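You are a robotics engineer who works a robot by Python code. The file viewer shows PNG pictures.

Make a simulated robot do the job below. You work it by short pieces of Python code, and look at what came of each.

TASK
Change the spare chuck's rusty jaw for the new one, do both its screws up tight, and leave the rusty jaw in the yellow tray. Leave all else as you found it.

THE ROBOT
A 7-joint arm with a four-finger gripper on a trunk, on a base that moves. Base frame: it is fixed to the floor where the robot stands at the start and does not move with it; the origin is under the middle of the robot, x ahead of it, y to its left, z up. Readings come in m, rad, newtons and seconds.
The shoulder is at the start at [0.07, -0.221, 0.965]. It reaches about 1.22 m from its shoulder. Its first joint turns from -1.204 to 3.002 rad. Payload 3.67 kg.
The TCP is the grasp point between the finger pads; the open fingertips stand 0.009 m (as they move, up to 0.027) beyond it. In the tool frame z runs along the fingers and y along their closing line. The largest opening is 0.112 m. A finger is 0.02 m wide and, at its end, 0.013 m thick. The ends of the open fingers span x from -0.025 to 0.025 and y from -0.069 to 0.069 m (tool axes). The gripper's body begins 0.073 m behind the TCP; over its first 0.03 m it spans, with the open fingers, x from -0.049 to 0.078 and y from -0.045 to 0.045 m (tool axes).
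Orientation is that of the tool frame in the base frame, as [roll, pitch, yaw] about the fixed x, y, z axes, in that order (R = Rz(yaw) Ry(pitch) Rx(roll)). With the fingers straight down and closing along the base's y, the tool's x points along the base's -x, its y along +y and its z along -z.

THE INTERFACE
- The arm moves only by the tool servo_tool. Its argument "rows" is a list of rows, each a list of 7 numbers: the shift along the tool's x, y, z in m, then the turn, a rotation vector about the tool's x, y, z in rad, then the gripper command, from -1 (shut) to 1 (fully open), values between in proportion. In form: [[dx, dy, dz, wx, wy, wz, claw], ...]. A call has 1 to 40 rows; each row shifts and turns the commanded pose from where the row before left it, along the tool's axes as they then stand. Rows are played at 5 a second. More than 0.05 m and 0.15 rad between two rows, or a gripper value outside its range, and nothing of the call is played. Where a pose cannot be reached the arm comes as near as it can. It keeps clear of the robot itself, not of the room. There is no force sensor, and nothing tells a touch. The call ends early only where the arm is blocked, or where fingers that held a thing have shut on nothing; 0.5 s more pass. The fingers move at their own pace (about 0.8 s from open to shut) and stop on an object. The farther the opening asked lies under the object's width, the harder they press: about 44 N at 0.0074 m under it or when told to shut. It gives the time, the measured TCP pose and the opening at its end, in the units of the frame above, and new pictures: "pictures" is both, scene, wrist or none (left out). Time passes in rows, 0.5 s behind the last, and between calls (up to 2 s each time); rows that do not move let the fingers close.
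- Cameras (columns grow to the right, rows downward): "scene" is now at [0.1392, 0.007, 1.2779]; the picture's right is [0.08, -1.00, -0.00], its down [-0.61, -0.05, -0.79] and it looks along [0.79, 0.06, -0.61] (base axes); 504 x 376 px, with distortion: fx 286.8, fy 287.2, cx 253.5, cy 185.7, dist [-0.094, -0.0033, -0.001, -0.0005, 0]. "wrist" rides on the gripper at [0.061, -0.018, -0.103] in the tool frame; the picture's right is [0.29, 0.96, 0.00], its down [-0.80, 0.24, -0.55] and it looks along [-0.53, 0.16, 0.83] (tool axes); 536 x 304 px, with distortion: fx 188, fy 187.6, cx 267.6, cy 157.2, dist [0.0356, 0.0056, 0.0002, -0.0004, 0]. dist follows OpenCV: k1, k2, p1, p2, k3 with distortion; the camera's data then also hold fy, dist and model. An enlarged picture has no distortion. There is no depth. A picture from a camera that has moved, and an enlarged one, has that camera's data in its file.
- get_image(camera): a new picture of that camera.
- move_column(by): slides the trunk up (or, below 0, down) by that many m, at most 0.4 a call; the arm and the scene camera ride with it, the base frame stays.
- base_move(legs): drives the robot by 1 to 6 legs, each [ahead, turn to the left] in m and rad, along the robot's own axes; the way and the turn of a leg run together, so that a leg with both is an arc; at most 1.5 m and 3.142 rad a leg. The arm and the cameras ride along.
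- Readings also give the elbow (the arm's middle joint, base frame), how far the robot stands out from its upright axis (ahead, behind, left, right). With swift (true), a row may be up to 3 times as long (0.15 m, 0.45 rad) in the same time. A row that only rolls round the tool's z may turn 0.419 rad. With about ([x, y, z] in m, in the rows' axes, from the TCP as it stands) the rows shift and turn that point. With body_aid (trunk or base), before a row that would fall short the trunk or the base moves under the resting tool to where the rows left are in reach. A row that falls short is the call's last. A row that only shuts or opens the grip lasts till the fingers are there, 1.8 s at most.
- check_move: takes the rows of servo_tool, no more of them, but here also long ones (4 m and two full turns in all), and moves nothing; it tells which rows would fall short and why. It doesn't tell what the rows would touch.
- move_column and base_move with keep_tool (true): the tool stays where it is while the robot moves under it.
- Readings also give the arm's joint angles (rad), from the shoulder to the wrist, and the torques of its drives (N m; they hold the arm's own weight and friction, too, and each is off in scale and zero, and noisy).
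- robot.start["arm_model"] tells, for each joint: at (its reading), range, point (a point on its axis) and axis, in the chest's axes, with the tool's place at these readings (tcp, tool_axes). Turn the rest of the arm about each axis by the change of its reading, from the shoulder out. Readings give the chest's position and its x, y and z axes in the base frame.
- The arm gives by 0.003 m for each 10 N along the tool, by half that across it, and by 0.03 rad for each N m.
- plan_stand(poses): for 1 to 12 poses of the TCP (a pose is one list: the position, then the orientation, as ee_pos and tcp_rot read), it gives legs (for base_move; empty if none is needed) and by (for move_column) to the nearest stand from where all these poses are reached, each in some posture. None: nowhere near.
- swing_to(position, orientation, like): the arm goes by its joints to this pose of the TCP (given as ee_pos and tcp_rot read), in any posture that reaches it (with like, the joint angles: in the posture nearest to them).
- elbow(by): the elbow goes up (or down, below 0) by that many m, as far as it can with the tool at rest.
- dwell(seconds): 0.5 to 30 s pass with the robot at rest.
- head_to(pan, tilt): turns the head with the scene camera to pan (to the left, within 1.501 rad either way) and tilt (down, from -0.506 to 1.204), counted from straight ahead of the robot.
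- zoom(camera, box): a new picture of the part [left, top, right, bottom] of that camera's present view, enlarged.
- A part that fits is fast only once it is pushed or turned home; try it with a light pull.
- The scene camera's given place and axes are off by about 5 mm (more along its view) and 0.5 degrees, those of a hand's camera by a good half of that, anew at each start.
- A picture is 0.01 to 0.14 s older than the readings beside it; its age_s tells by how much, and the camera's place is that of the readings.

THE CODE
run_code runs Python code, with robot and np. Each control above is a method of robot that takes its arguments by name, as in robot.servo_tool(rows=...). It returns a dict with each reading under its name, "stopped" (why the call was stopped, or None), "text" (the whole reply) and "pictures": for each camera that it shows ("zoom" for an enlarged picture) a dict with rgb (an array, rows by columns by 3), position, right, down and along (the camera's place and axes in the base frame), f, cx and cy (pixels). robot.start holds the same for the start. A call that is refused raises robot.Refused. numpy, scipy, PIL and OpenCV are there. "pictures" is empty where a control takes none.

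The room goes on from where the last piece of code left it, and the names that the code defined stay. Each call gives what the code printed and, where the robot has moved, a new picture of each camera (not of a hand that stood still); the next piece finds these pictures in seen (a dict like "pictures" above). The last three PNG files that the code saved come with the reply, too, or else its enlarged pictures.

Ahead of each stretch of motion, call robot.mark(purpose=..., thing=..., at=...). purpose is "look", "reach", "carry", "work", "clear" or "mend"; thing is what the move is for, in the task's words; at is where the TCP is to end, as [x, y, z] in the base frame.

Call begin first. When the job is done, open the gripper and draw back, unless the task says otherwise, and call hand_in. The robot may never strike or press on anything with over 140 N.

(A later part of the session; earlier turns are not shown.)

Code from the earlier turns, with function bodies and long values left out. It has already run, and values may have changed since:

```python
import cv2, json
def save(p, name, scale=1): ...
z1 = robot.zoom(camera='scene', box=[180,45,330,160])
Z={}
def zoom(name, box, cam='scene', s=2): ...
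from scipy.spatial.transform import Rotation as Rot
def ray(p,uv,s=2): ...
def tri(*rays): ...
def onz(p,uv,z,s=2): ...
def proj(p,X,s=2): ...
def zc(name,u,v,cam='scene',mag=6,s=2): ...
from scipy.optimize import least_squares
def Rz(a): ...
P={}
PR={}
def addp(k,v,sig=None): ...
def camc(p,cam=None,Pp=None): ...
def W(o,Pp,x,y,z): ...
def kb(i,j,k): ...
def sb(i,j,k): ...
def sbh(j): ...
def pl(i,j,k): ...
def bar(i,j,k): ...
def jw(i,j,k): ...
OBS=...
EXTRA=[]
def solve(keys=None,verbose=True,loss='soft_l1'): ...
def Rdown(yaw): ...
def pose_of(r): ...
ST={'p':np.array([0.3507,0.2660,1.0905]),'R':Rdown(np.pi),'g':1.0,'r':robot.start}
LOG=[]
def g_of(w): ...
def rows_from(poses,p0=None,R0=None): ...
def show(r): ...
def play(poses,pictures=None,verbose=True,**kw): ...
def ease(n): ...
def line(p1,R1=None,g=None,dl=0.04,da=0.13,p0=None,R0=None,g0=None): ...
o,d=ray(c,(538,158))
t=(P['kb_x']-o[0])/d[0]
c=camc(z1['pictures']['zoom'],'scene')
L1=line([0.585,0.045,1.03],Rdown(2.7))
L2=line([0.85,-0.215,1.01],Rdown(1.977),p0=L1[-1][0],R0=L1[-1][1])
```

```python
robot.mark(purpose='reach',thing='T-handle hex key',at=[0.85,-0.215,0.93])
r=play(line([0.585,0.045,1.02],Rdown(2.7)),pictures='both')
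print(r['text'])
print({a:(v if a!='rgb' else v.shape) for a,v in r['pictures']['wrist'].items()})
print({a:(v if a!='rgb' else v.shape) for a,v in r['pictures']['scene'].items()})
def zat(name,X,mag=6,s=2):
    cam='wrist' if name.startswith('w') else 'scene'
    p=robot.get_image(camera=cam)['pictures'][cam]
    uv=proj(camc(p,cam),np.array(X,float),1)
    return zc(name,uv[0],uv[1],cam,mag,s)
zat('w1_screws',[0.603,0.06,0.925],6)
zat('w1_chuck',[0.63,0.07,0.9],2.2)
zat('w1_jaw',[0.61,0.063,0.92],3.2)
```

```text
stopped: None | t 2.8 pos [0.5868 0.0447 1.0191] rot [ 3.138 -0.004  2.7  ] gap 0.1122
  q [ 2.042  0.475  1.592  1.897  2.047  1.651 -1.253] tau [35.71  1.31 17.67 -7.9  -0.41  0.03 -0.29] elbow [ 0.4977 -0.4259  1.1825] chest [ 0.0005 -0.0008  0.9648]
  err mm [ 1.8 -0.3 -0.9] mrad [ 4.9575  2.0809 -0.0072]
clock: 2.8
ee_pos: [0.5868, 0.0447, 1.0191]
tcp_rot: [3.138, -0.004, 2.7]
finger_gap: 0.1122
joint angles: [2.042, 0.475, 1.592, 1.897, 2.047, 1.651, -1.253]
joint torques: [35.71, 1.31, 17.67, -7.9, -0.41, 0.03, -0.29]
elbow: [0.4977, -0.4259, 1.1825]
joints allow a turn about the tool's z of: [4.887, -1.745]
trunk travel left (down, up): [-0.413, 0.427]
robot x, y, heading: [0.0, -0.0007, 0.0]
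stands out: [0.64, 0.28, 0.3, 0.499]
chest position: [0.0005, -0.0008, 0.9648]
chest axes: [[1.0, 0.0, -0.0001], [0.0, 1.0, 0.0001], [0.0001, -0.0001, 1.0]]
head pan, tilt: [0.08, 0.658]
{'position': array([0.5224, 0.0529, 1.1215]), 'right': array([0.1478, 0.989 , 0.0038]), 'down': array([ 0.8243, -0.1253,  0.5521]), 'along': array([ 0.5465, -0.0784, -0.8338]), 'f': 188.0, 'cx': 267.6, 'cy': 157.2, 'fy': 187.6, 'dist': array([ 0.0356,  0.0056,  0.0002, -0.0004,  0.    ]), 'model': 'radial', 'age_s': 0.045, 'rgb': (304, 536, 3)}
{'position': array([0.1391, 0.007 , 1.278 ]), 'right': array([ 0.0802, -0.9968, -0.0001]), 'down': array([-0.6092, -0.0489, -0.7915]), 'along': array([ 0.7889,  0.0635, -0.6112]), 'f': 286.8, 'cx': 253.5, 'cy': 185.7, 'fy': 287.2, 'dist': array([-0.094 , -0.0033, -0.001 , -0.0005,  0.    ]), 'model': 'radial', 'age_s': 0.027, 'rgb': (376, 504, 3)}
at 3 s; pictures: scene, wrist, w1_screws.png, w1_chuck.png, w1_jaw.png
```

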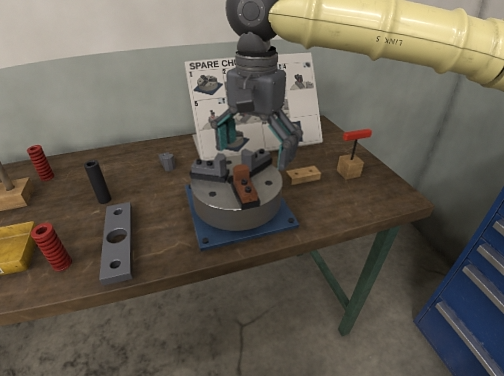

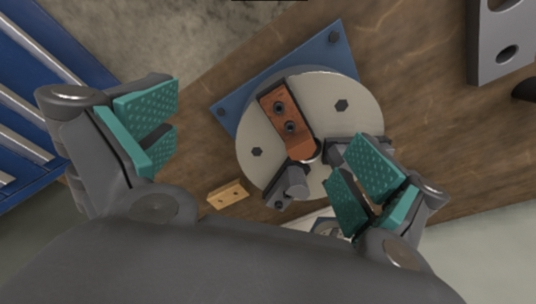

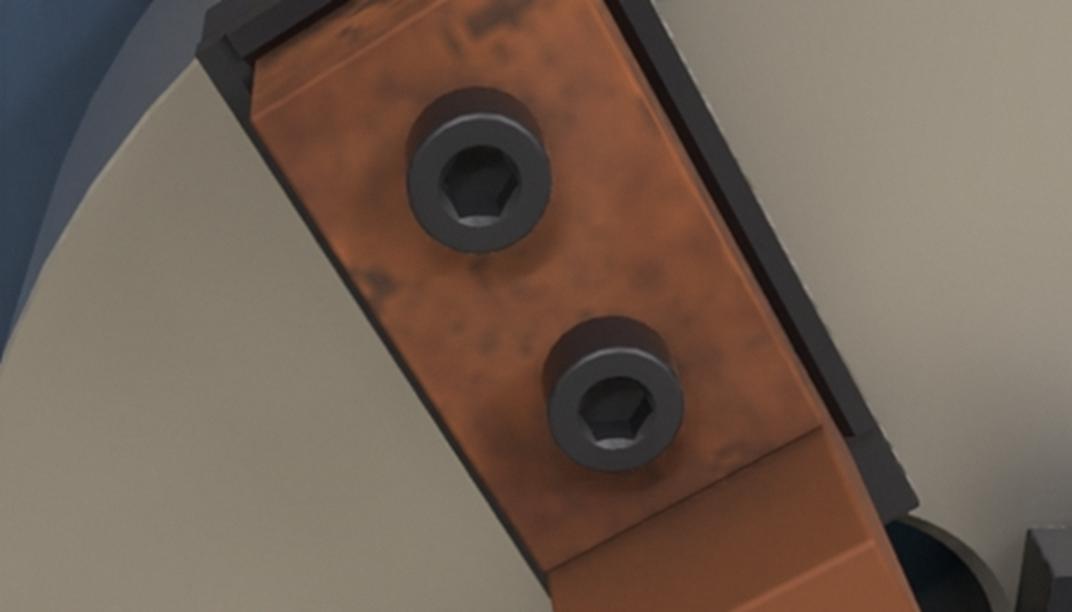

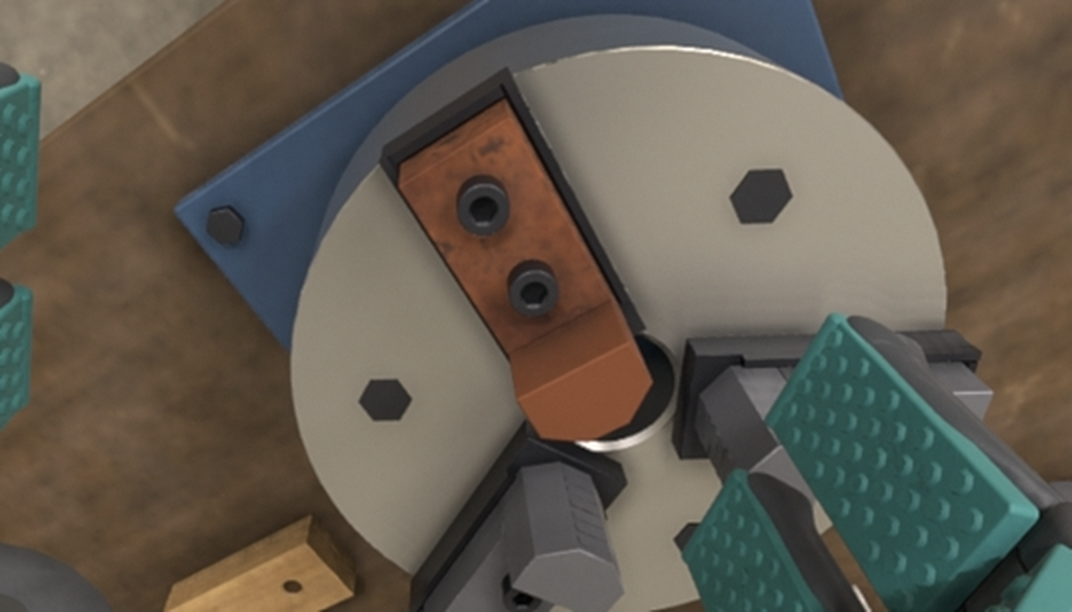

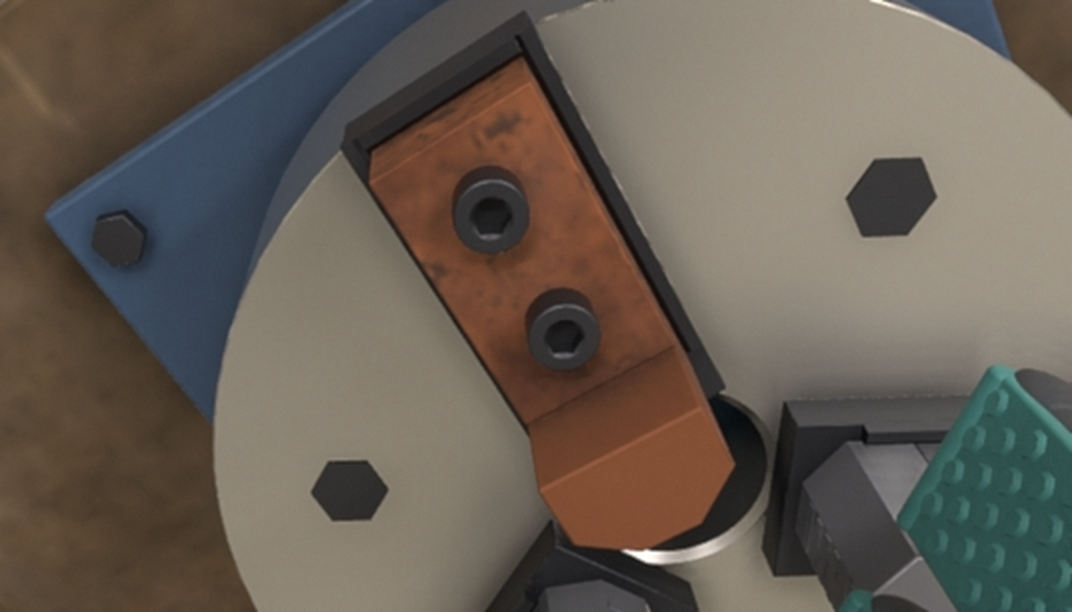

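```python
zc('w1_block',228,196,'wrist',6)
zc('w1_plate',335,40,'wrist',4)
zc('w1_bar',490,50,'wrist',3)
```

```text
at 3 s; pictures: w1_block.png, w1_plate.png, w1_bar.png
```

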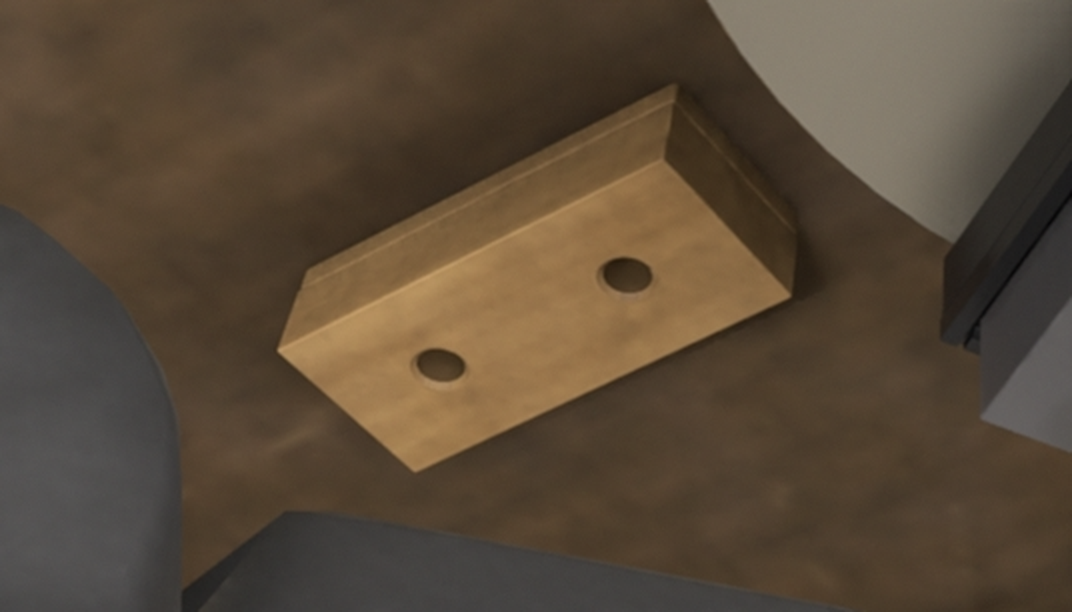

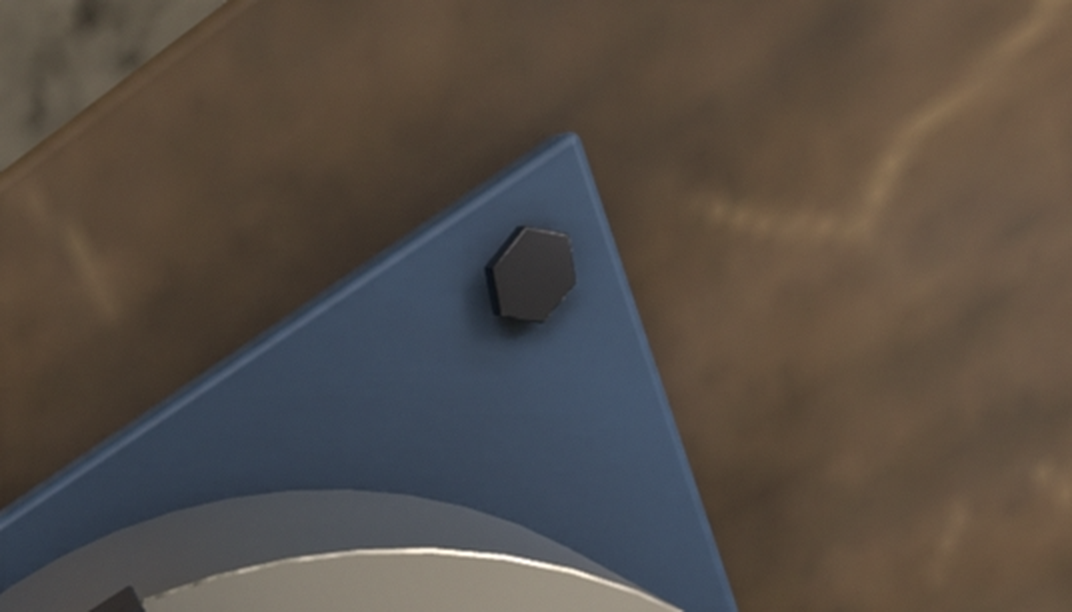

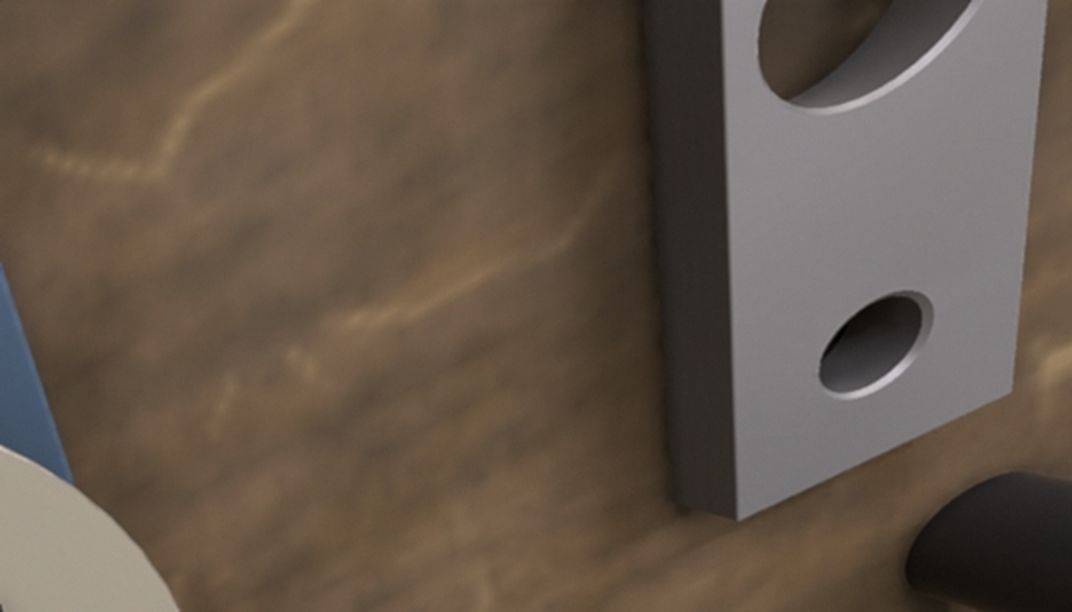

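```python
zc('s1_grip',258,115,'scene',3)
zc('s1_left',60,215,'scene',2.5)
```

```text
at 3 s; pictures: s1_grip.png, s1_left.png
```

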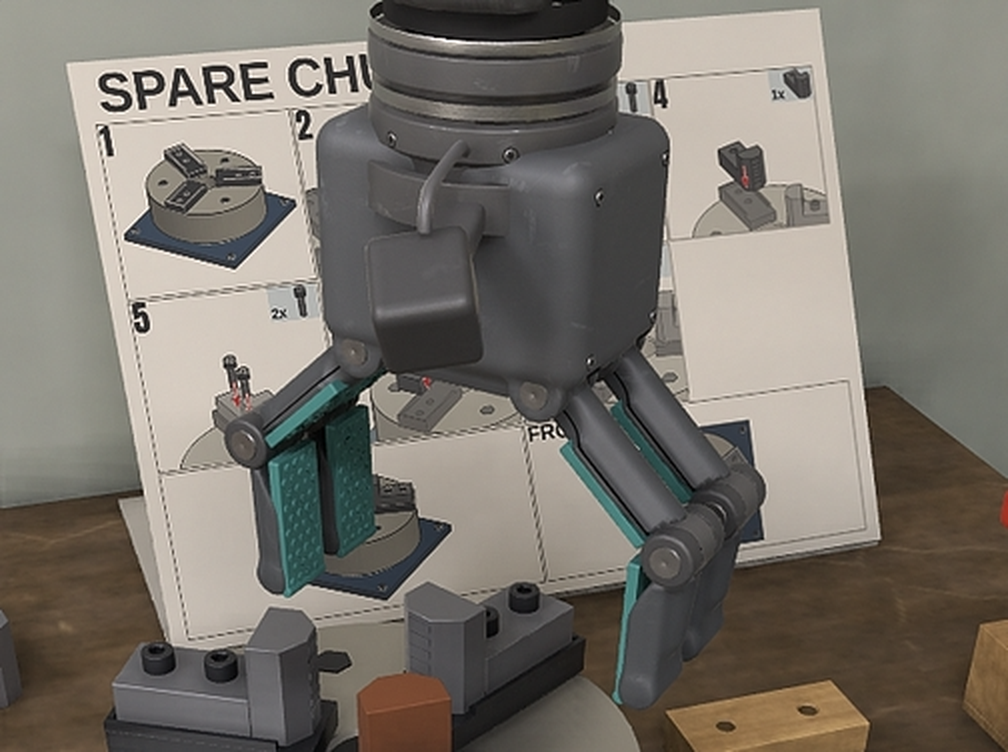

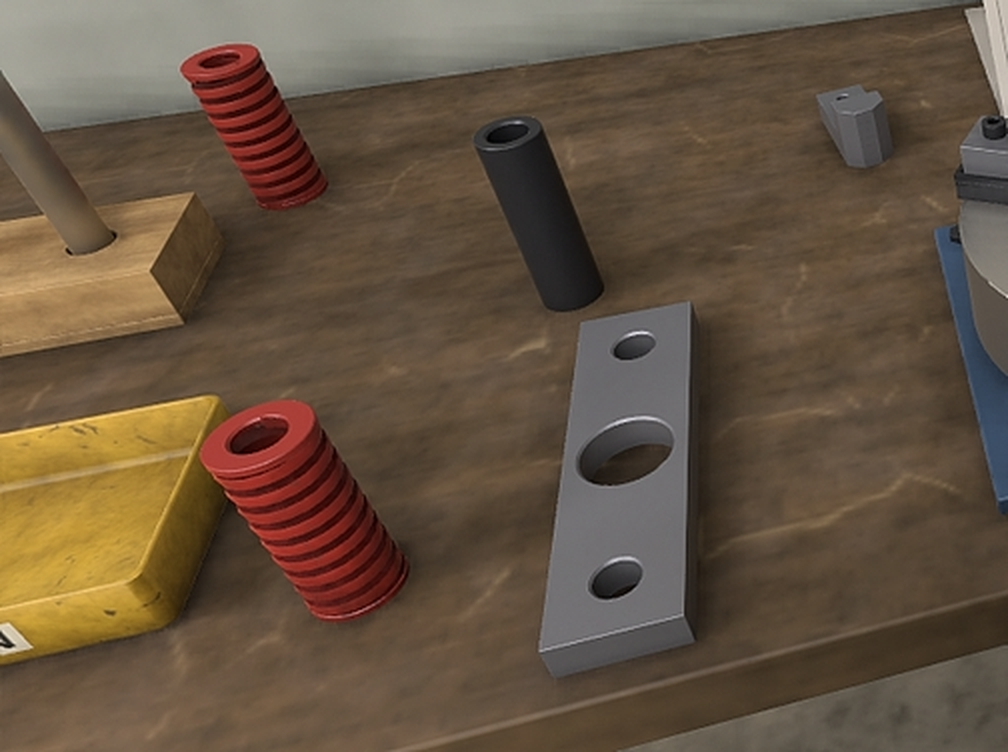

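```python
for k,v in dict(sA_u=.015,sB_u=.04,sA_v=0,sB_v=0,s_h=.009,hx_r=.065,hx_z=.87,bo_s=.1,bo_z=.81).items(): addp(k,v,0.5)
def scr(n): return lambda p: W('j',p,p[f's{n}_u'],p[f's{n}_v'],p['j_z']+p['s_h'])
def hx(a): return lambda p: W('pl',p,p['hx_r']*np.cos(a),p['hx_r']*np.sin(a),p['hx_z'])
def bo(i,j): return lambda p: W('pl',p,i*p['bo_s'],j*p['bo_s'],p['bo_z'])
A120=2*np.pi/3
OBS+=[('w1_block',(664,159),sb(-1,1,1)),('w1_block',(278,350),sb(-1,-1,1)),('w1_block',(415,472),sb(1,-1,1)),('w1_block',(791,296),sb(1,1,1)),('w1_block',(676,83),sb(-1,1,0)),('w1_block',(307,269),sb(-1,-1,0)),
('w1_block',(625,278),sbh(1)),('w1_block',(439,368),sbh(-1)),
('w1_bar',(738,520),bar(1,-1,1)),('w1_bar',(1012,392),bar(1,1,1)),
('w1_jaw',(369,183),jw(0,-1,0)),('w1_jaw',(533,80),jw(0,1,0)),('w1_screws',(251,120),jw(0,-1,0)),('w1_screws',(548,572),jw(1,-1,0)),('w1_screws',(823,426),jw(1,1,0)),('w1_screws',(874,541),jw(1,1,1)),('w1_jaw',(539,490),jw(1,-1,1)),
('w1_screws',(479.5,184),scr('A')),('w1_screws',(616,410.5),scr('B')),('s0_screws',(559.5,448),scr('A')),('s0_screws',(463.5,263),scr('B')),
('w1_jaw',(349.5,490),hx(-A120)),('w1_jaw',(891,196.5),hx(A120)),('rusty',(801.5,350),hx(-A120)),('rusty',(98.5,488),hx(A120)),
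('w1_plate',(535,274),bo(-1,1)),('w1_jaw',(117,241),bo(-1,-1)),('chuck',(257.5,655),bo(-1,1)),('chuck',(793,529),bo(-1,-1)),('w_plate',(185,225),bo(-1,1)),
]
def station(n):
    s=n.split('_')[0]
    return s if s.startswith('w') else None
def addstation(s):
    for i in range(3): addp(f'{s}_t{i}',0,0.0002); addp(f'{s}_r{i}',0,0.001)
def camc(p,cam=None,Pp=None):
    Pp=Pp or P; s=None
    if isinstance(p,str): s=station(p); cam='wrist' if p.startswith('w') else 'scene'; p=Z[p]
    R=np.stack([p['right'],p['down'],p['along']],1)
    t=np.array([Pp[f'{cam}_t{i}'] for i in range(3)]); r=np.array([Pp[f'{cam}_r{i}'] for i in range(3)])
    if s and f'{s}_t0' in Pp:
        t=t+[Pp[f'{s}_t{i}'] for i in range(3)]; r=r+[Pp[f'{s}_r{i}'] for i in range(3)]
    q=dict(p); q['position']=np.array(p['position'])+R@t
    R2=R@cv2.Rodrigues(r)[0]
    q['right'],q['down'],q['along']=R2.T
    return q
S=solve()
def bad(th=2):
    for o in OBS:
        e=proj(camc(o[0]),o[2](P))-o[1]
        if np.abs(e).max()>th: print(o[0],o[1],e)
bad()
addstation('w');addstation('w1')
S=solve(); bad()
print(scr('A')(P),scr('B')(P))
```

```text
rms 0.6281258293586908
scene_t0 -2.11±1.49; scene_r0 8.99±1.75; scene_t1 1.68±2.14; scene_r1 -1.03±2.34; scene_t2 3.38±2.05; scene_r2 -5.06±1.83; wrist_t0 0.61±1.89; wrist_r0 3.23±1.57; wrist_t1 0.20±1.86; wrist_r1 1.20±1.57; wrist_t2 -1.53±2.82; wrist_r2 4.78±2.30; zt 804.47±3.18; kb_x 842.31±3.19; kb_y -210.64±2.26; kb_a 404.91±5.24; kb_s 24.29±0.13; kb_h 48.22±0.28; sb_x 806.30±3.09; sb_y -75.79±2.20; sb_a 400.90±3.35; sb_l 43.97±0.21; sb_w 19.44±0.13; sb_h 20.93±0.22; sb_d 21.56±0.18; pl_x 671.03±2.71; pl_y 91.37±2.14; pl_a 402.51±2.89; pl_s 113.90±0.44; pl_h 9.98±0.65; j_x 577.97±2.35; j_y 51.28±1.89; j_a 405.31±3.04; j_z 918.35±2.92; j_w 15.53±0.07; j_l 55.15±0.25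; j_t 24.29±0.18; bar_x 530.74±2.74; bar_y 337.16±2.46; bar_a 404.23±3.14; bar_l 108.99±0.41; bar_w 28.57±0.15; bar_h 18.23±0.65; sA_u 13.52±0.18; sB_u 39.27±0.25; sA_v 0.02±0.09; sB_v -0.00±0.10; s_h 8.14±0.19; hx_r 74.16±0.30; hx_z 888.14±2.97; bo_s 98.85±0.38; bo_z 819.71±3.10
w_key (470, 218) [ 2.2013 -0.7264]
chuck (845, 556) [2.2449 1.4857]
w_plate (214, 187) [-2.5235  0.3464]
s0_screws (232, 270) [-2.1701 -0.3724]
w1_jaw (533, 80) [-3.3779  2.7686]
rms 0.6050511228121256
scene_t0 -1.82±1.65; scene_r0 9.18±1.81; scene_t1 1.79±2.17; scene_r1 -0.77±2.60; scene_t2 3.17±2.17; scene_r2 -5.70±1.97; wrist_t0 0.24±1.91; wrist_r0 3.10±1.80; wrist_t1 0.17±1.89; wrist_r1 1.00±1.79; wrist_t2 -1.61±2.89; wrist_r2 3.85±2.56; zt 804.34±3.23; kb_x 842.98±3.39; kb_y -211.33±2.40; kb_a 405.68±5.34; kb_s 24.31±0.13; kb_h 48.24±0.29; sb_x 806.77±3.25; sb_y -76.34±2.28; sb_a 401.90±3.60; sb_l 44.04±0.22; sb_w 19.46±0.13; sb_h 20.96±0.22; sb_d 21.60±0.18; pl_x 671.10±2.81; pl_y 90.95±2.16; pl_a 403.30±3.12; pl_s 113.92±0.45; pl_h 10.02±0.66; j_x 577.99±2.45; j_y 50.83±1.93; j_a 405.83±3.24; j_z 918.35±2.95; j_w 15.54±0.07; j_l 55.17±0.26; j_t 24.30±0.19; bar_x 530.62±2.78; bar_y 336.67±2.51; bar_a 404.68±3.29; bar_l 109.00±0.44; bar_w 28.56±0.15; bar_h 18.21±0.65; sA_u 13.52±0.18; sB_u 39.28±0.25; sA_v 0.02±0.09; sB_v -0.00±0.10; s_h 8.14±0.19; hx_r 74.21±0.31; hx_z 888.11±3.01; bo_s 98.89±0.40; bo_z 819.66±3.15; w_t0 -0.00±0.20; w_r0 0.65±0.97; w_t1 -0.02±0.20; w_r1 0.05±0.83; w_t2 0.00±0.20; w_r2 0.08±0.82; w1_t0 0.01±0.20; w1_r0 -0.45±0.94; w1_t1 0.02±0.20; w1_r1 0.01±0.85; w1_t2 -0.01±0.20; w1_r2 0.14±0.83
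w_key (470, 218) [ 2.1839 -0.6023]
chuck (845, 556) [2.057  1.5252]
w_plate (214, 187) [-2.5141  0.3106]
s0_screws (232, 270) [-2.3985 -0.4245]
w1_jaw (533, 80) [-3.3173  2.7874]
[0.5904 0.0562 0.9265] [0.6141 0.0663 0.9265]
at 3 s; pictures: none, as the robot has not moved
```

```python
ST['yaw']=2.7; ST['tilt']=np.zeros(3)
def RR(yaw,tilt=None):
    return Rdown(yaw) if tilt is None else Rot.from_rotvec(tilt).as_matrix()@Rdown(yaw)
def path(wps,dl=0.04,da=0.145,blend=0.35):
    # wps: (pos, yaw, g[, tilt]); corners are rounded; yaw is unwrapped
    V=[np.r_[ST['p'],ST['yaw'],ST['g'],ST['tilt']]]
    for w in wps:
        V.append(np.r_[w[0],V[-1][3] if w[1] is None else w[1],V[-1][4] if w[2] is None else w[2],w[3] if len(w)>3 else V[-1][5:]])
    V=np.array(V); pts=[V[0]]
    for i in range(1,len(V)-1):
        la=np.linalg.norm(V[i,:3]-V[i-1,:3])+1e-9; lb=np.linalg.norm(V[i+1,:3]-V[i,:3])+1e-9; rr=blend*min(la,lb)
        a=V[i]+(V[i-1]-V[i])*rr/la; b=V[i]+(V[i+1]-V[i])*rr/lb
        for t in np.linspace(0,1,12): pts.append((1-t)**2*a+2*t*(1-t)*V[i]+t*t*b)
    pts.append(V[-1]); pts=np.array(pts); D=np.diff(pts,axis=0)
    c=np.r_[0,np.cumsum(np.maximum(np.maximum(np.linalg.norm(D[:,:3],axis=1)/dl,np.hypot(D[:,3],np.linalg.norm(D[:,5:],axis=1))/da),1e-6))]
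    n=max(1,int(np.ceil(c[-1]-1e-6)))
    while np.diff(np.r_[0,ease(n)]).max()*c[-1]>1.001: n+=1
    X=np.stack([np.interp(ease(n)*c[-1],c,pts[:,k]) for k in range(8)],1)
    return [(x[:3],RR(x[3],x[5:]),float(np.clip(x[4],-1,1))) for x in X],X[-1]
def go(wps,dl=0.04,da=0.145,blend=0.35,hold=0,**kw):
    L,x=path(wps,dl,da,blend); L+=[L[-1]]*hold
    r=play(L,**kw); ST['yaw']=x[3]; ST['tilt']=x[5:].copy(); return r
def chk(wps,**kw):
    L,x=path(wps,**kw); k=max(1,int(np.ceil(len(L)/39))); L2=L[k-1::k]+[L[-1]]
    print(len(L),robot.check_move(rows=rows_from(L2))['text'])
chk([([0.77,-0.125,1.02],0.1,None),([0.846,-0.213,0.99],-1.165,None)])
r=go([([0.775,-0.125,1.02],0.1,None)],pictures='both')
zat('w2_block',sb(0,0,1)(P),4)
zat('w2_jaw',[0.61,0.063,0.92],5)
zat('w2_key',[0.845,-0.212,0.88],3)
```

```text
29 every row is in reach
stopped: None | t 7.3 pos [ 0.7736 -0.1254  1.0198] rot [-3.138  0.002  0.099] gap 0.1122
  q [2.231 0.565 1.143 1.56  2.119 1.548 0.768] tau [38.98 -4.81 17.96 -9.22 -0.42 -0.21 -0.39] elbow [ 0.4421 -0.473   1.2327] chest [ 0.0005 -0.0011  0.9645]
  err mm [-1.4 -0.4 -0.2] mrad [ 3.3762  2.347  -1.0036]
at 7 s; pictures: scene, wrist, w2_block.png, w2_jaw.png, w2_key.png
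```

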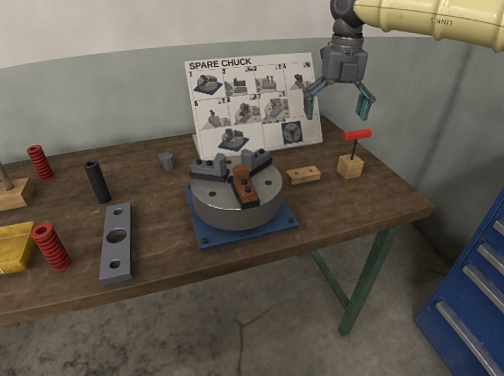

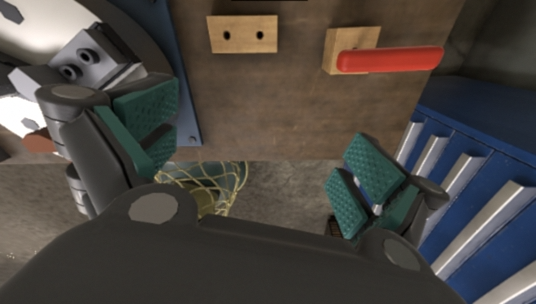

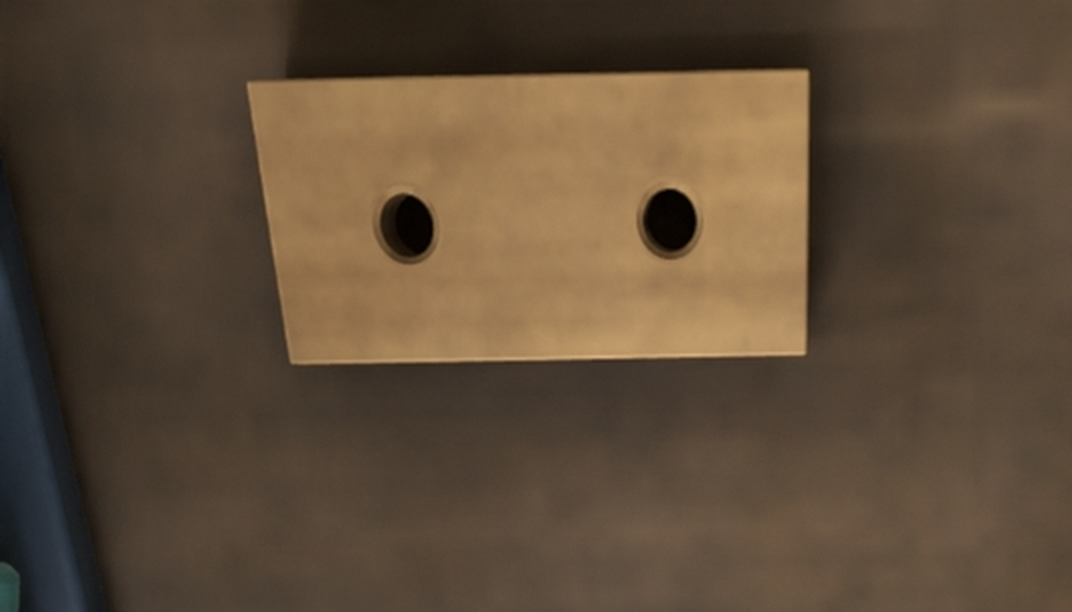

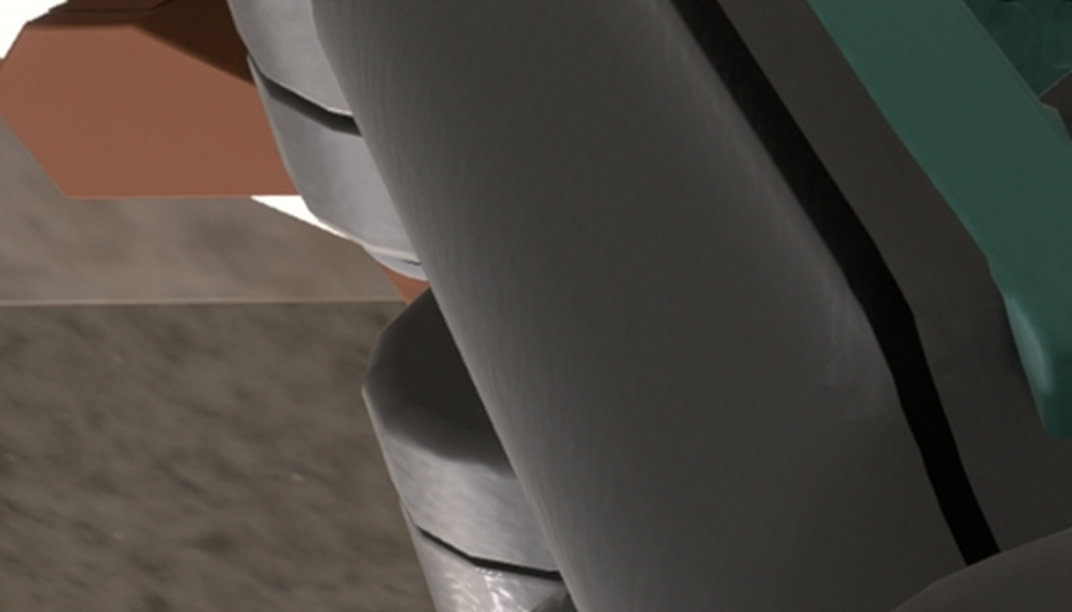

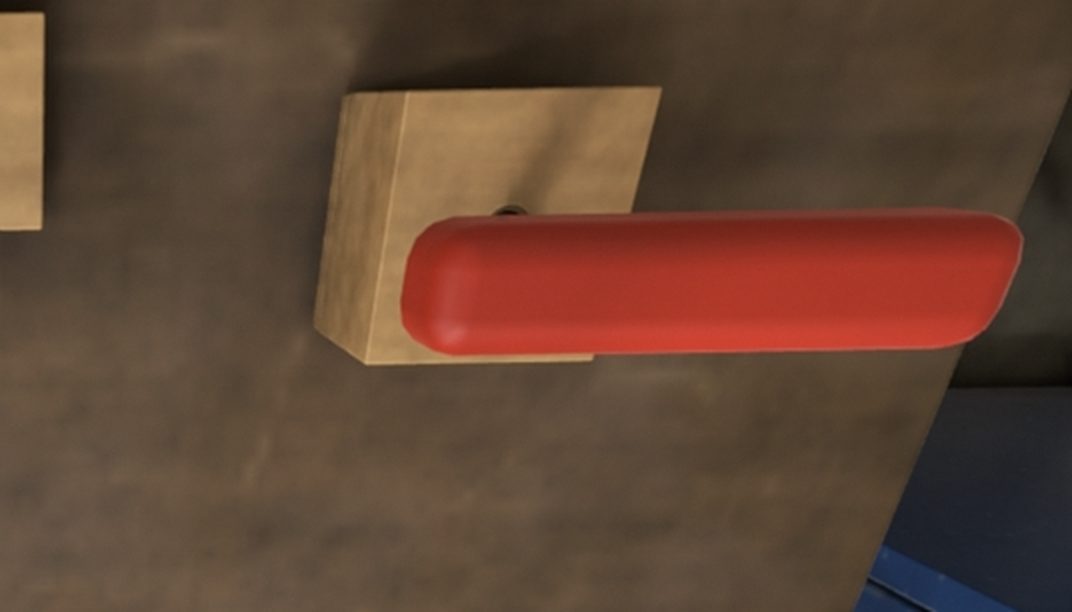

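```python
OBS=[o for o in OBS if not (o[0]=='w1_jaw' and o[1]==(533,80))]
OBS+=[('w2_block',(247.5,82),sb(1,1,1)),('w2_block',(808.5,69.5),sb(1,-1,1)),('w2_block',(806,354.5),sb(-1,-1,1)),('w2_block',(290.5,363.5),sb(-1,1,1)),('w2_block',(406.5,225),sbh(1)),('w2_block',(669.5,220.5),sbh(-1)),
('w2_key',(407,91),kb(1,1,1)),('w2_key',(661,87),kb(1,-1,1)),('w2_key',(367,364),kb(-1,1,1)),('w2_key',(314,327),kb(-1,1,0)),('w2_key',(343,95),kb(1,1,0)),
('w2_jaw',(67,198),jw(1,1,1),3)]
addstation('w2')
S=solve(); bad()
print(scr('A')(P),scr('B')(P))
zat('w2_bolt',bo(-1,-1)(P),5)
zat('s2_shaft',[0.845,-0.212,0.885],12)
```

```text
rms 0.5755152804159137
scene_t0 -3.34±1.17; scene_r0 10.12±1.47; scene_t1 1.26±2.26; scene_r1 0.68±1.74; scene_t2 5.07±1.87; scene_r2 -5.18±1.52; wrist_t0 2.26±0.51; wrist_r0 2.15±1.19; wrist_t1 2.91±1.54; wrist_r1 -0.43±1.18; wrist_t2 1.86±2.31; wrist_r2 4.93±2.04; zt 800.86±2.77; kb_x 850.03±0.73; kb_y -212.46±0.63; kb_a 405.65±3.51; kb_s 24.56±0.08; kb_h 48.62±0.23; sb_x 813.69±0.52; sb_y -76.50±0.48; sb_a 402.35±2.56; sb_l 44.48±0.13; sb_w 19.67±0.08; sb_h 21.11±0.19; sb_d 21.80±0.12; pl_x 677.04±0.52; pl_y 92.27±0.43; pl_a 402.21±2.42; pl_s 114.70±0.27; pl_h 10.02±0.57; j_x 583.18±0.41; j_y 51.98±0.38; j_a 405.12±2.50; j_z 915.54±2.71; j_w 15.63±0.05; j_l 55.59±0.17; j_t 24.43±0.16; bar_x 535.88±0.90; bar_y 339.78±0.66; bar_a 403.49±2.59; bar_l 109.75±0.29; bar_w 28.74±0.12; bar_h 18.23±0.58; sA_u 13.58±0.17; sB_u 39.54±0.21; sA_v 0.07±0.10; sB_v 0.02±0.10; s_h 8.23±0.19; hx_r 74.76±0.19; hx_z 885.11±2.73; bo_s 99.59±0.23; bo_z 816.20±2.75; w_t0 -0.01±0.20; w_r0 1.03±1.01; w_t1 -0.05±0.20; w_r1 0.05±0.79; w_t2 -0.02±0.20; w_r2 -0.26±0.76; w1_t0 0.03±0.20; w1_r0 -0.66±0.92; w1_t1 0.06±0.20; w1_r1 0.39±0.82; w1_t2 0.00±0.19; w1_r2 -0.03±0.78; w2_t0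 -0.00±0.20; w2_r0 -0.16±0.95; w2_t1 0.01±0.20; w2_r1 -0.47±0.94; w2_t2 0.02±0.19; w2_r2 0.58±0.90
w_key (470, 218) [ 2.5607 -0.538 ]
w_plate (214, 187) [-2.7178  0.2068]
s0_screws (232, 270) [-2.422  -0.3297]
[0.5956 0.0574 0.9238] [0.6195 0.0676 0.9238]
at 7 s; pictures: w2_bolt.png, s2_shaft.png
```

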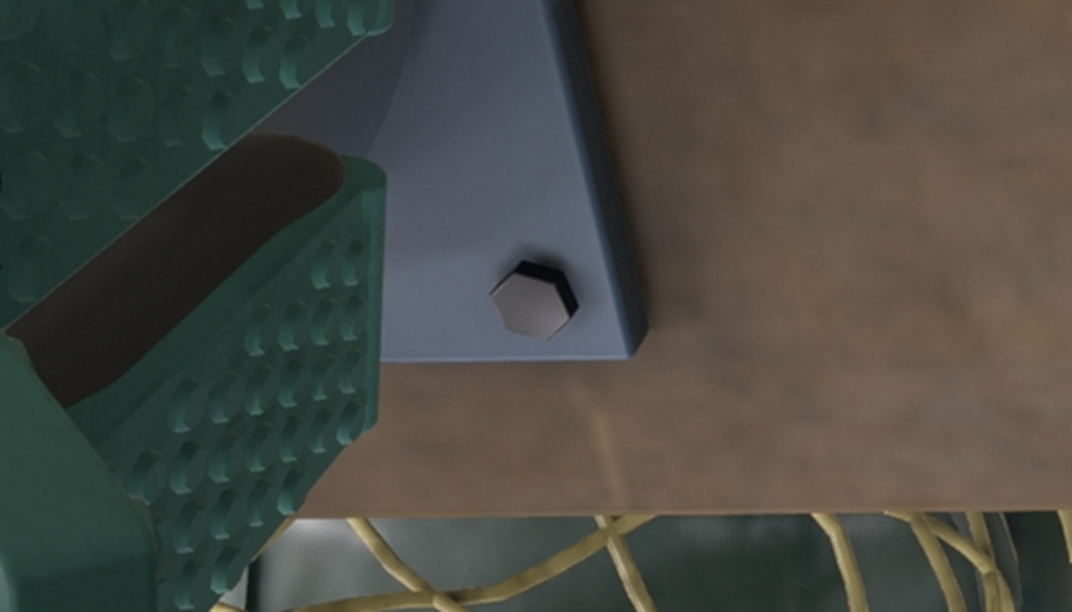

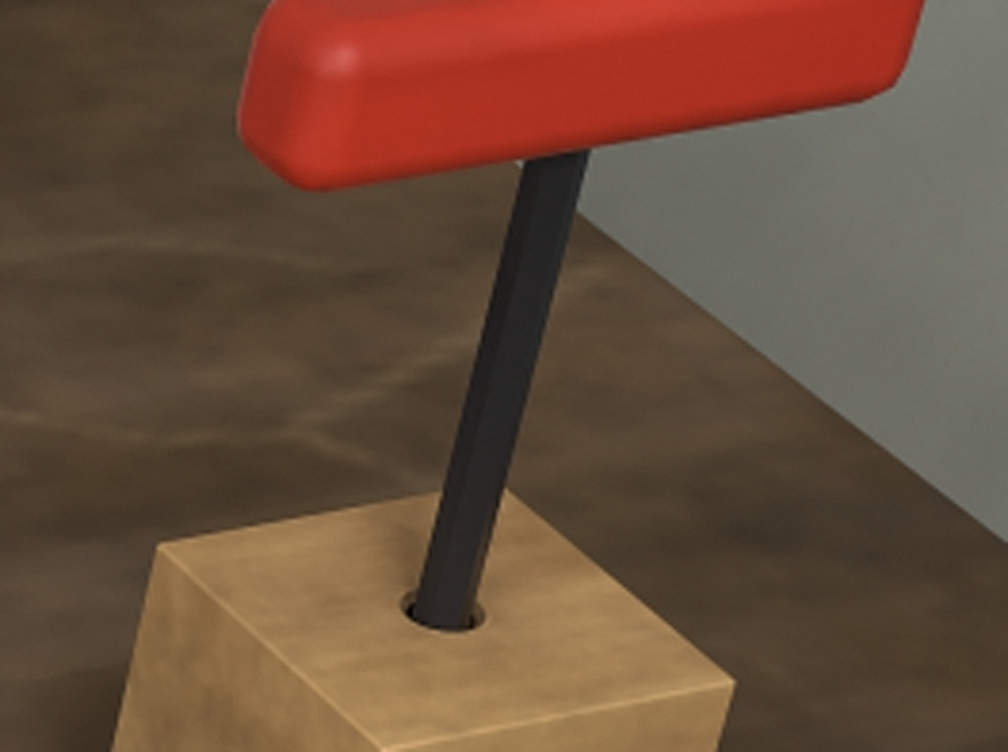

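```python
OBS+=[('w2_bolt',(530,305.5),bo(-1,-1))]
r=go([([0.850,-0.2125,0.975],-1.167,g_of(0.07))],pictures='both')
zat('w3_key',[0.850,-0.2125,0.92],2.2)
zat('w3_block',sb(0,0,1)(P),5)
zat('s3_key',[0.850,-0.2125,0.93],5)
```

```text
stopped: None | t 9.9 pos [ 0.8498 -0.2124  0.9721] rot [ 3.139  0.005 -1.17 ] gap 0.0714
  q [2.243 0.545 0.915 1.393 2.178 1.447 1.789] tau [ 42.12  -5.4   16.29 -10.45  -0.42  -0.18  -0.38] elbow [ 0.4411 -0.4662  1.2318] chest [ 0.0007 -0.001   0.9649]
  err mm [-0.2  0.1 -2.9] mrad [ 3.5857  4.3433 -2.9935]
at 10 s; pictures: scene, wrist, w3_key.png, w3_block.png, s3_key.png
```

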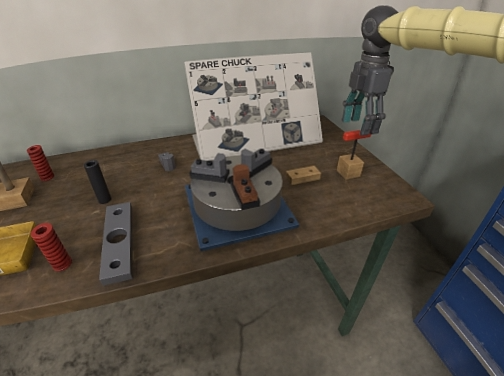

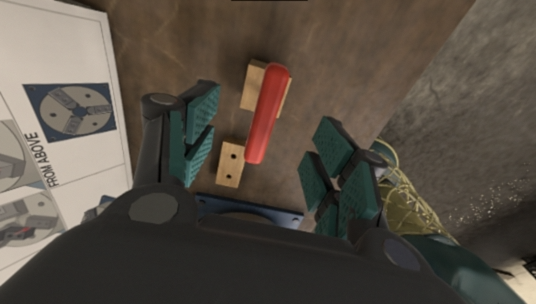

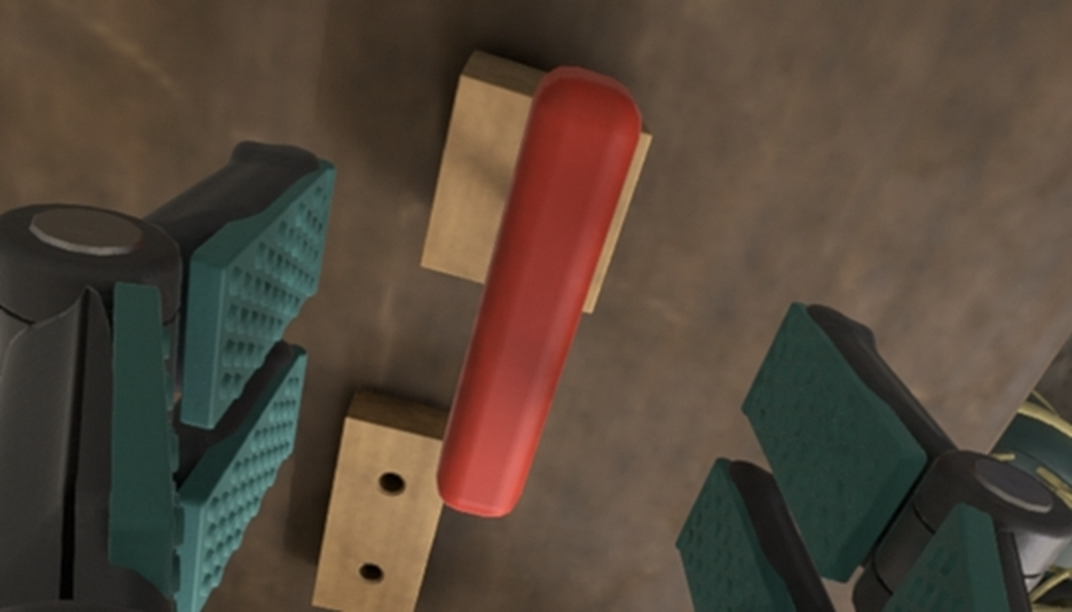

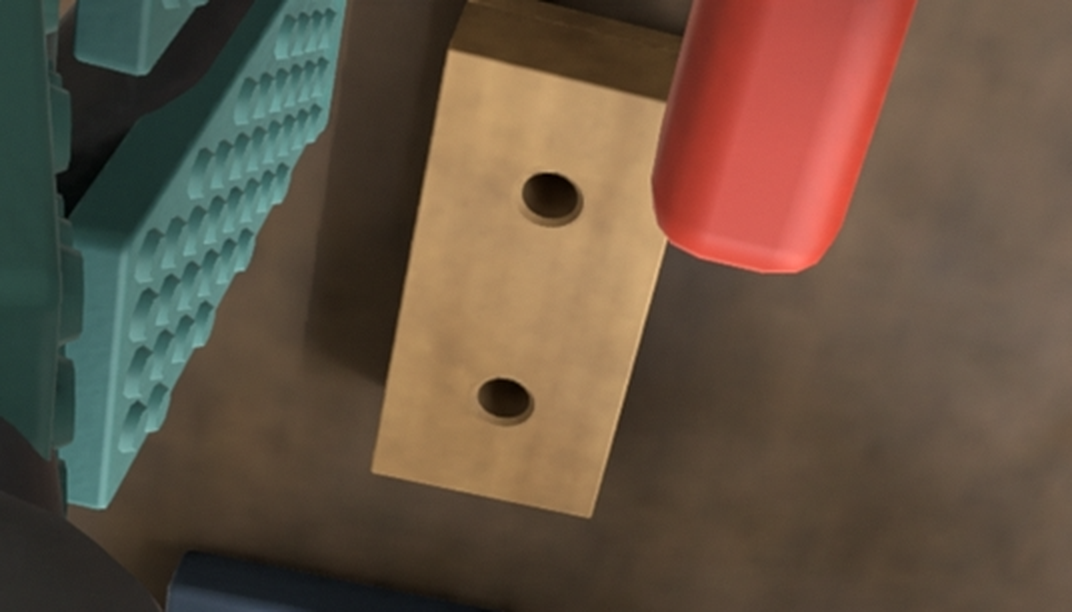

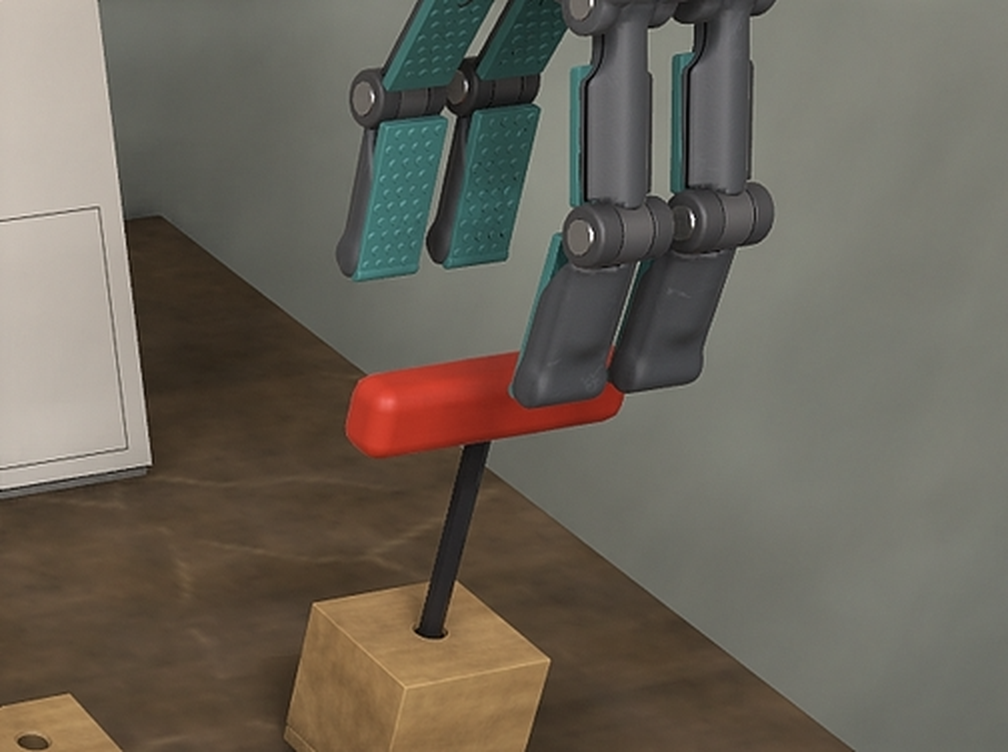

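```python
print(robot.get_image(camera='wrist')['text'], robot.get_image(camera='wrist').keys())
print(r['pictures']['wrist']['position'],Z['w3_key']['position'],Z['w3_block']['position'],seen['wrist']['position'])
print(r['pictures']['wrist']['along'],Z['w3_key']['along'],Z['w3_block']['along'],seen['wrist']['along'])
OBS+=[('w3_block',(448,49),sb(1,-1,1)),('w3_block',(371,472),sb(1,1,1)),('w3_block',(591,518),sb(-1,1,1)),('w3_block',(551,199),sbh(-1)),('w3_block',(504,401),sbh(1)),
('w3_key',(461,74),kb(1,-1,1)),('w3_key',(421,265.5),kb(1,1,1)),('w3_key',(592,313),kb(-1,1,1)),('w3_key',(652,134.5),kb(-1,-1,1))]
addstation('w3'); S=solve(); bad(); print(scr('A')(P),scr('B')(P))
def red_contour(n,step=6,th=None):
    im=cv2.resize(Z[n]['rgb'].astype(np.float32),None,fx=2,fy=2,interpolation=cv2.INTER_CUBIC)
    q=(im[...,0]-im[...,1])/(im[...,0]+im[...,1]+10)
    m=(cv2.GaussianBlur(q,(0,0),1)>(th or 0.30)).astype(np.uint8)
    cs,_=cv2.findContours(m,cv2.RETR_EXTERNAL,cv2.CHAIN_APPROX_NONE); c=max(cs,key=cv2.contourArea)[::step,0].astype(float)
    H,Wd=m.shape; return c[(c[:,0]>3)&(c[:,1]>3)&(c[:,0]<Wd-4)&(c[:,1]<H-4)]
def rays(c,uv,s=2):
    uv=(np.asarray(uv,float)+0.5)/s-0.5
    d=((uv[:,:1]-c['cx'])/c['f'])*c['right']+((uv[:,1:]-c['cy'])/c['f'])*c['down']+c['along']
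    return c['position'],d/np.linalg.norm(d,axis=1,keepdims=True)
def box_sil(o,d,cen,R,half,rad):
    o=R.T@(o-cen); d=d@R; t0=-(d@o); lo=t0-0.08; hi=t0+0.08
    def sd(t):
        q=np.abs(o+d*t[:,None])-(half-rad); return np.linalg.norm(np.maximum(q,0),axis=1)+np.minimum(q.max(1),0)-rad
    for _ in range(45):
        a=lo+(hi-lo)*.382;b=lo+(hi-lo)*.618;m=sd(a)<sd(b);hi=np.where(m,b,hi);lo=np.where(m,lo,a)
    return sd((lo+hi)/2)
RS=[rays(camc(n),red_contour(n)) for n in ['s0_key','w2_key','w3_key']]
def f(x): return np.concatenate([box_sil(o,d,x[:3],Rz(x[3])@Rot.from_rotvec([x[4],x[5],0]).as_matrix(),x[6:9],x[9]) for o,d in RS])*1000
s=least_squares(f,[.85,-.2125,.925,-1.167,0,0,.045,.009,.011,.005],x_scale=1e-3,loss='soft_l1',f_scale=0.2,diff_step=None)
print(s.x,np.sqrt(np.mean(s.fun**2))); KEY0=s.x.copy()
```

```text
taken dict_keys(['stopped', 'text', 'taken', 'pictures'])
[ 0.8915 -0.2617  1.0755] [ 0.8915 -0.2617  1.0755] [ 0.8915 -0.2617  1.0755] [ 0.8915 -0.2617  1.0755]
[-0.3557  0.4287 -0.8304] [-0.3557  0.4287 -0.8304] [-0.3557  0.4287 -0.8304] [-0.3557  0.4287 -0.8304]
rms 0.5798597972658207
scene_t0 -4.02±0.97; scene_r0 10.39±1.45; scene_t1 1.69±2.19; scene_r1 1.05±1.33; scene_t2 4.05±1.75; scene_r2 -6.04±1.14; wrist_t0 2.85±0.40; wrist_r0 1.74±1.09; wrist_t1 2.51±1.47; wrist_r1 -0.30±1.03; wrist_t2 1.32±2.22; wrist_r2 3.83±1.43; zt 800.34±2.66; kb_x 850.98±0.38; kb_y -212.66±0.36; kb_a 406.64±2.77; kb_s 24.66±0.06; kb_h 48.76±0.21; sb_x 814.40±0.27; sb_y -76.39±0.27; sb_a 403.55±1.91; sb_l 44.62±0.09; sb_w 19.76±0.07; sb_h 21.10±0.18; sb_d 21.86±0.10; pl_x 677.10±0.36; pl_y 92.83±0.26; pl_a 403.49±1.82; pl_s 114.88±0.24; pl_h 10.03±0.47; j_x 582.95±0.32; j_y 52.42±0.29; j_a 405.77±2.00; j_z 915.30±2.63; j_w 15.67±0.05; j_l 55.70±0.15; j_t 24.47±0.16;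 bar_x 535.38±0.65; bar_y 340.49±0.51; bar_a 404.22±2.10; bar_l 109.92±0.27; bar_w 28.77±0.12; bar_h 18.30±0.53; sA_u 13.60±0.17; sB_u 39.62±0.21; sA_v 0.08±0.10; sB_v 0.02±0.10; s_h 8.24±0.19; hx_r 74.95±0.16; hx_z 884.72±2.64; bo_s 99.81±0.17; bo_z 815.64±2.65; w_t0 0.04±0.20; w_r0 1.45±1.03; w_t1 -0.08±0.20; w_r1 0.23±0.76; w_t2 -0.03±0.20; w_r2 -0.16±0.74; w1_t0 -0.06±0.19; w1_r0 -0.93±0.84; w1_t1 0.10±0.20; w1_r1 0.03±0.73; w1_t2 0.09±0.19; w1_r2 0.07±0.75; w2_t0 -0.04±0.19; w2_r0 0.26±0.89; w2_t1 -0.03±0.19; w2_r1 -0.76±0.88; w2_t2 -0.10±0.19; w2_r2 0.23±0.77; w3_t0 0.08±0.20; w3_r0 -0.50±0.87; w3_t1 0.03±0.19; w3_r1 0.44±0.89; w3_t2 0.04±0.19; w3_r2 0.07±0.89
w_key (470, 218) [ 2.6947 -0.4943]
w_plate (214, 187) [-2.4275  0.2071]
s0_screws (232, 270) [-2.7272 -0.4346]
[0.5954 0.0579 0.9235] [0.6193 0.0681 0.9235]
[ 0.8506 -0.2125  0.9265 -1.1674 -0.0116 -0.0027  0.042   0.0086  0.0106  0.0056] 0.22165486882213084
at 10 s; pictures: none, as the robot has not moved
```

```python
pm,Rm=pose_of(ST['r'])
for a,b in [((507,260),(335,165)),((445,267),(318,293)),((418,272),(306,350)),((354,280),(294,443))]:
    X,e=tri(ray(camc('s3_key'),a),ray(camc('w3_key'),b)); print(Rm.T@(X-pm)*1000,e)
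robot.mark(purpose='reach',thing='T-handle hex key',at=[0.8508,-0.2126,0.938])
r=go([([0.8508,-0.2126,0.940],-1.166,g_of(0.034),np.array([-0.003,-0.003,0]))],dl=0.012,pictures='wrist')
```

```text
[ 24.4692 -35.7267  21.5448] [0.23, 0.23]
[  4.345  -35.8369  21.473 ] [0.39, 0.39]
[ -5.2326 -35.8634  21.3827] [0.23, 0.23]
[-24.7251 -36.4935  22.2607] [0.84, 0.84]
stopped: None | t 11.1 pos [ 0.8515 -0.2138  0.9391] rot [-3.137 -0.004 -1.17 ] gap 0.034
  q [2.218 0.553 0.897 1.426 2.152 1.395 1.805] tau [ 41.98  -6.29  16.79 -10.26  -0.38  -0.13  -0.33] elbow [ 0.4472 -0.4721  1.2247] chest [ 0.0006 -0.001   0.9649]
  err mm [ 0.7 -1.2 -0.9] mrad [ 1.1264 -2.799  -3.9849]
at 11 s; pictures: scene, wrist
```

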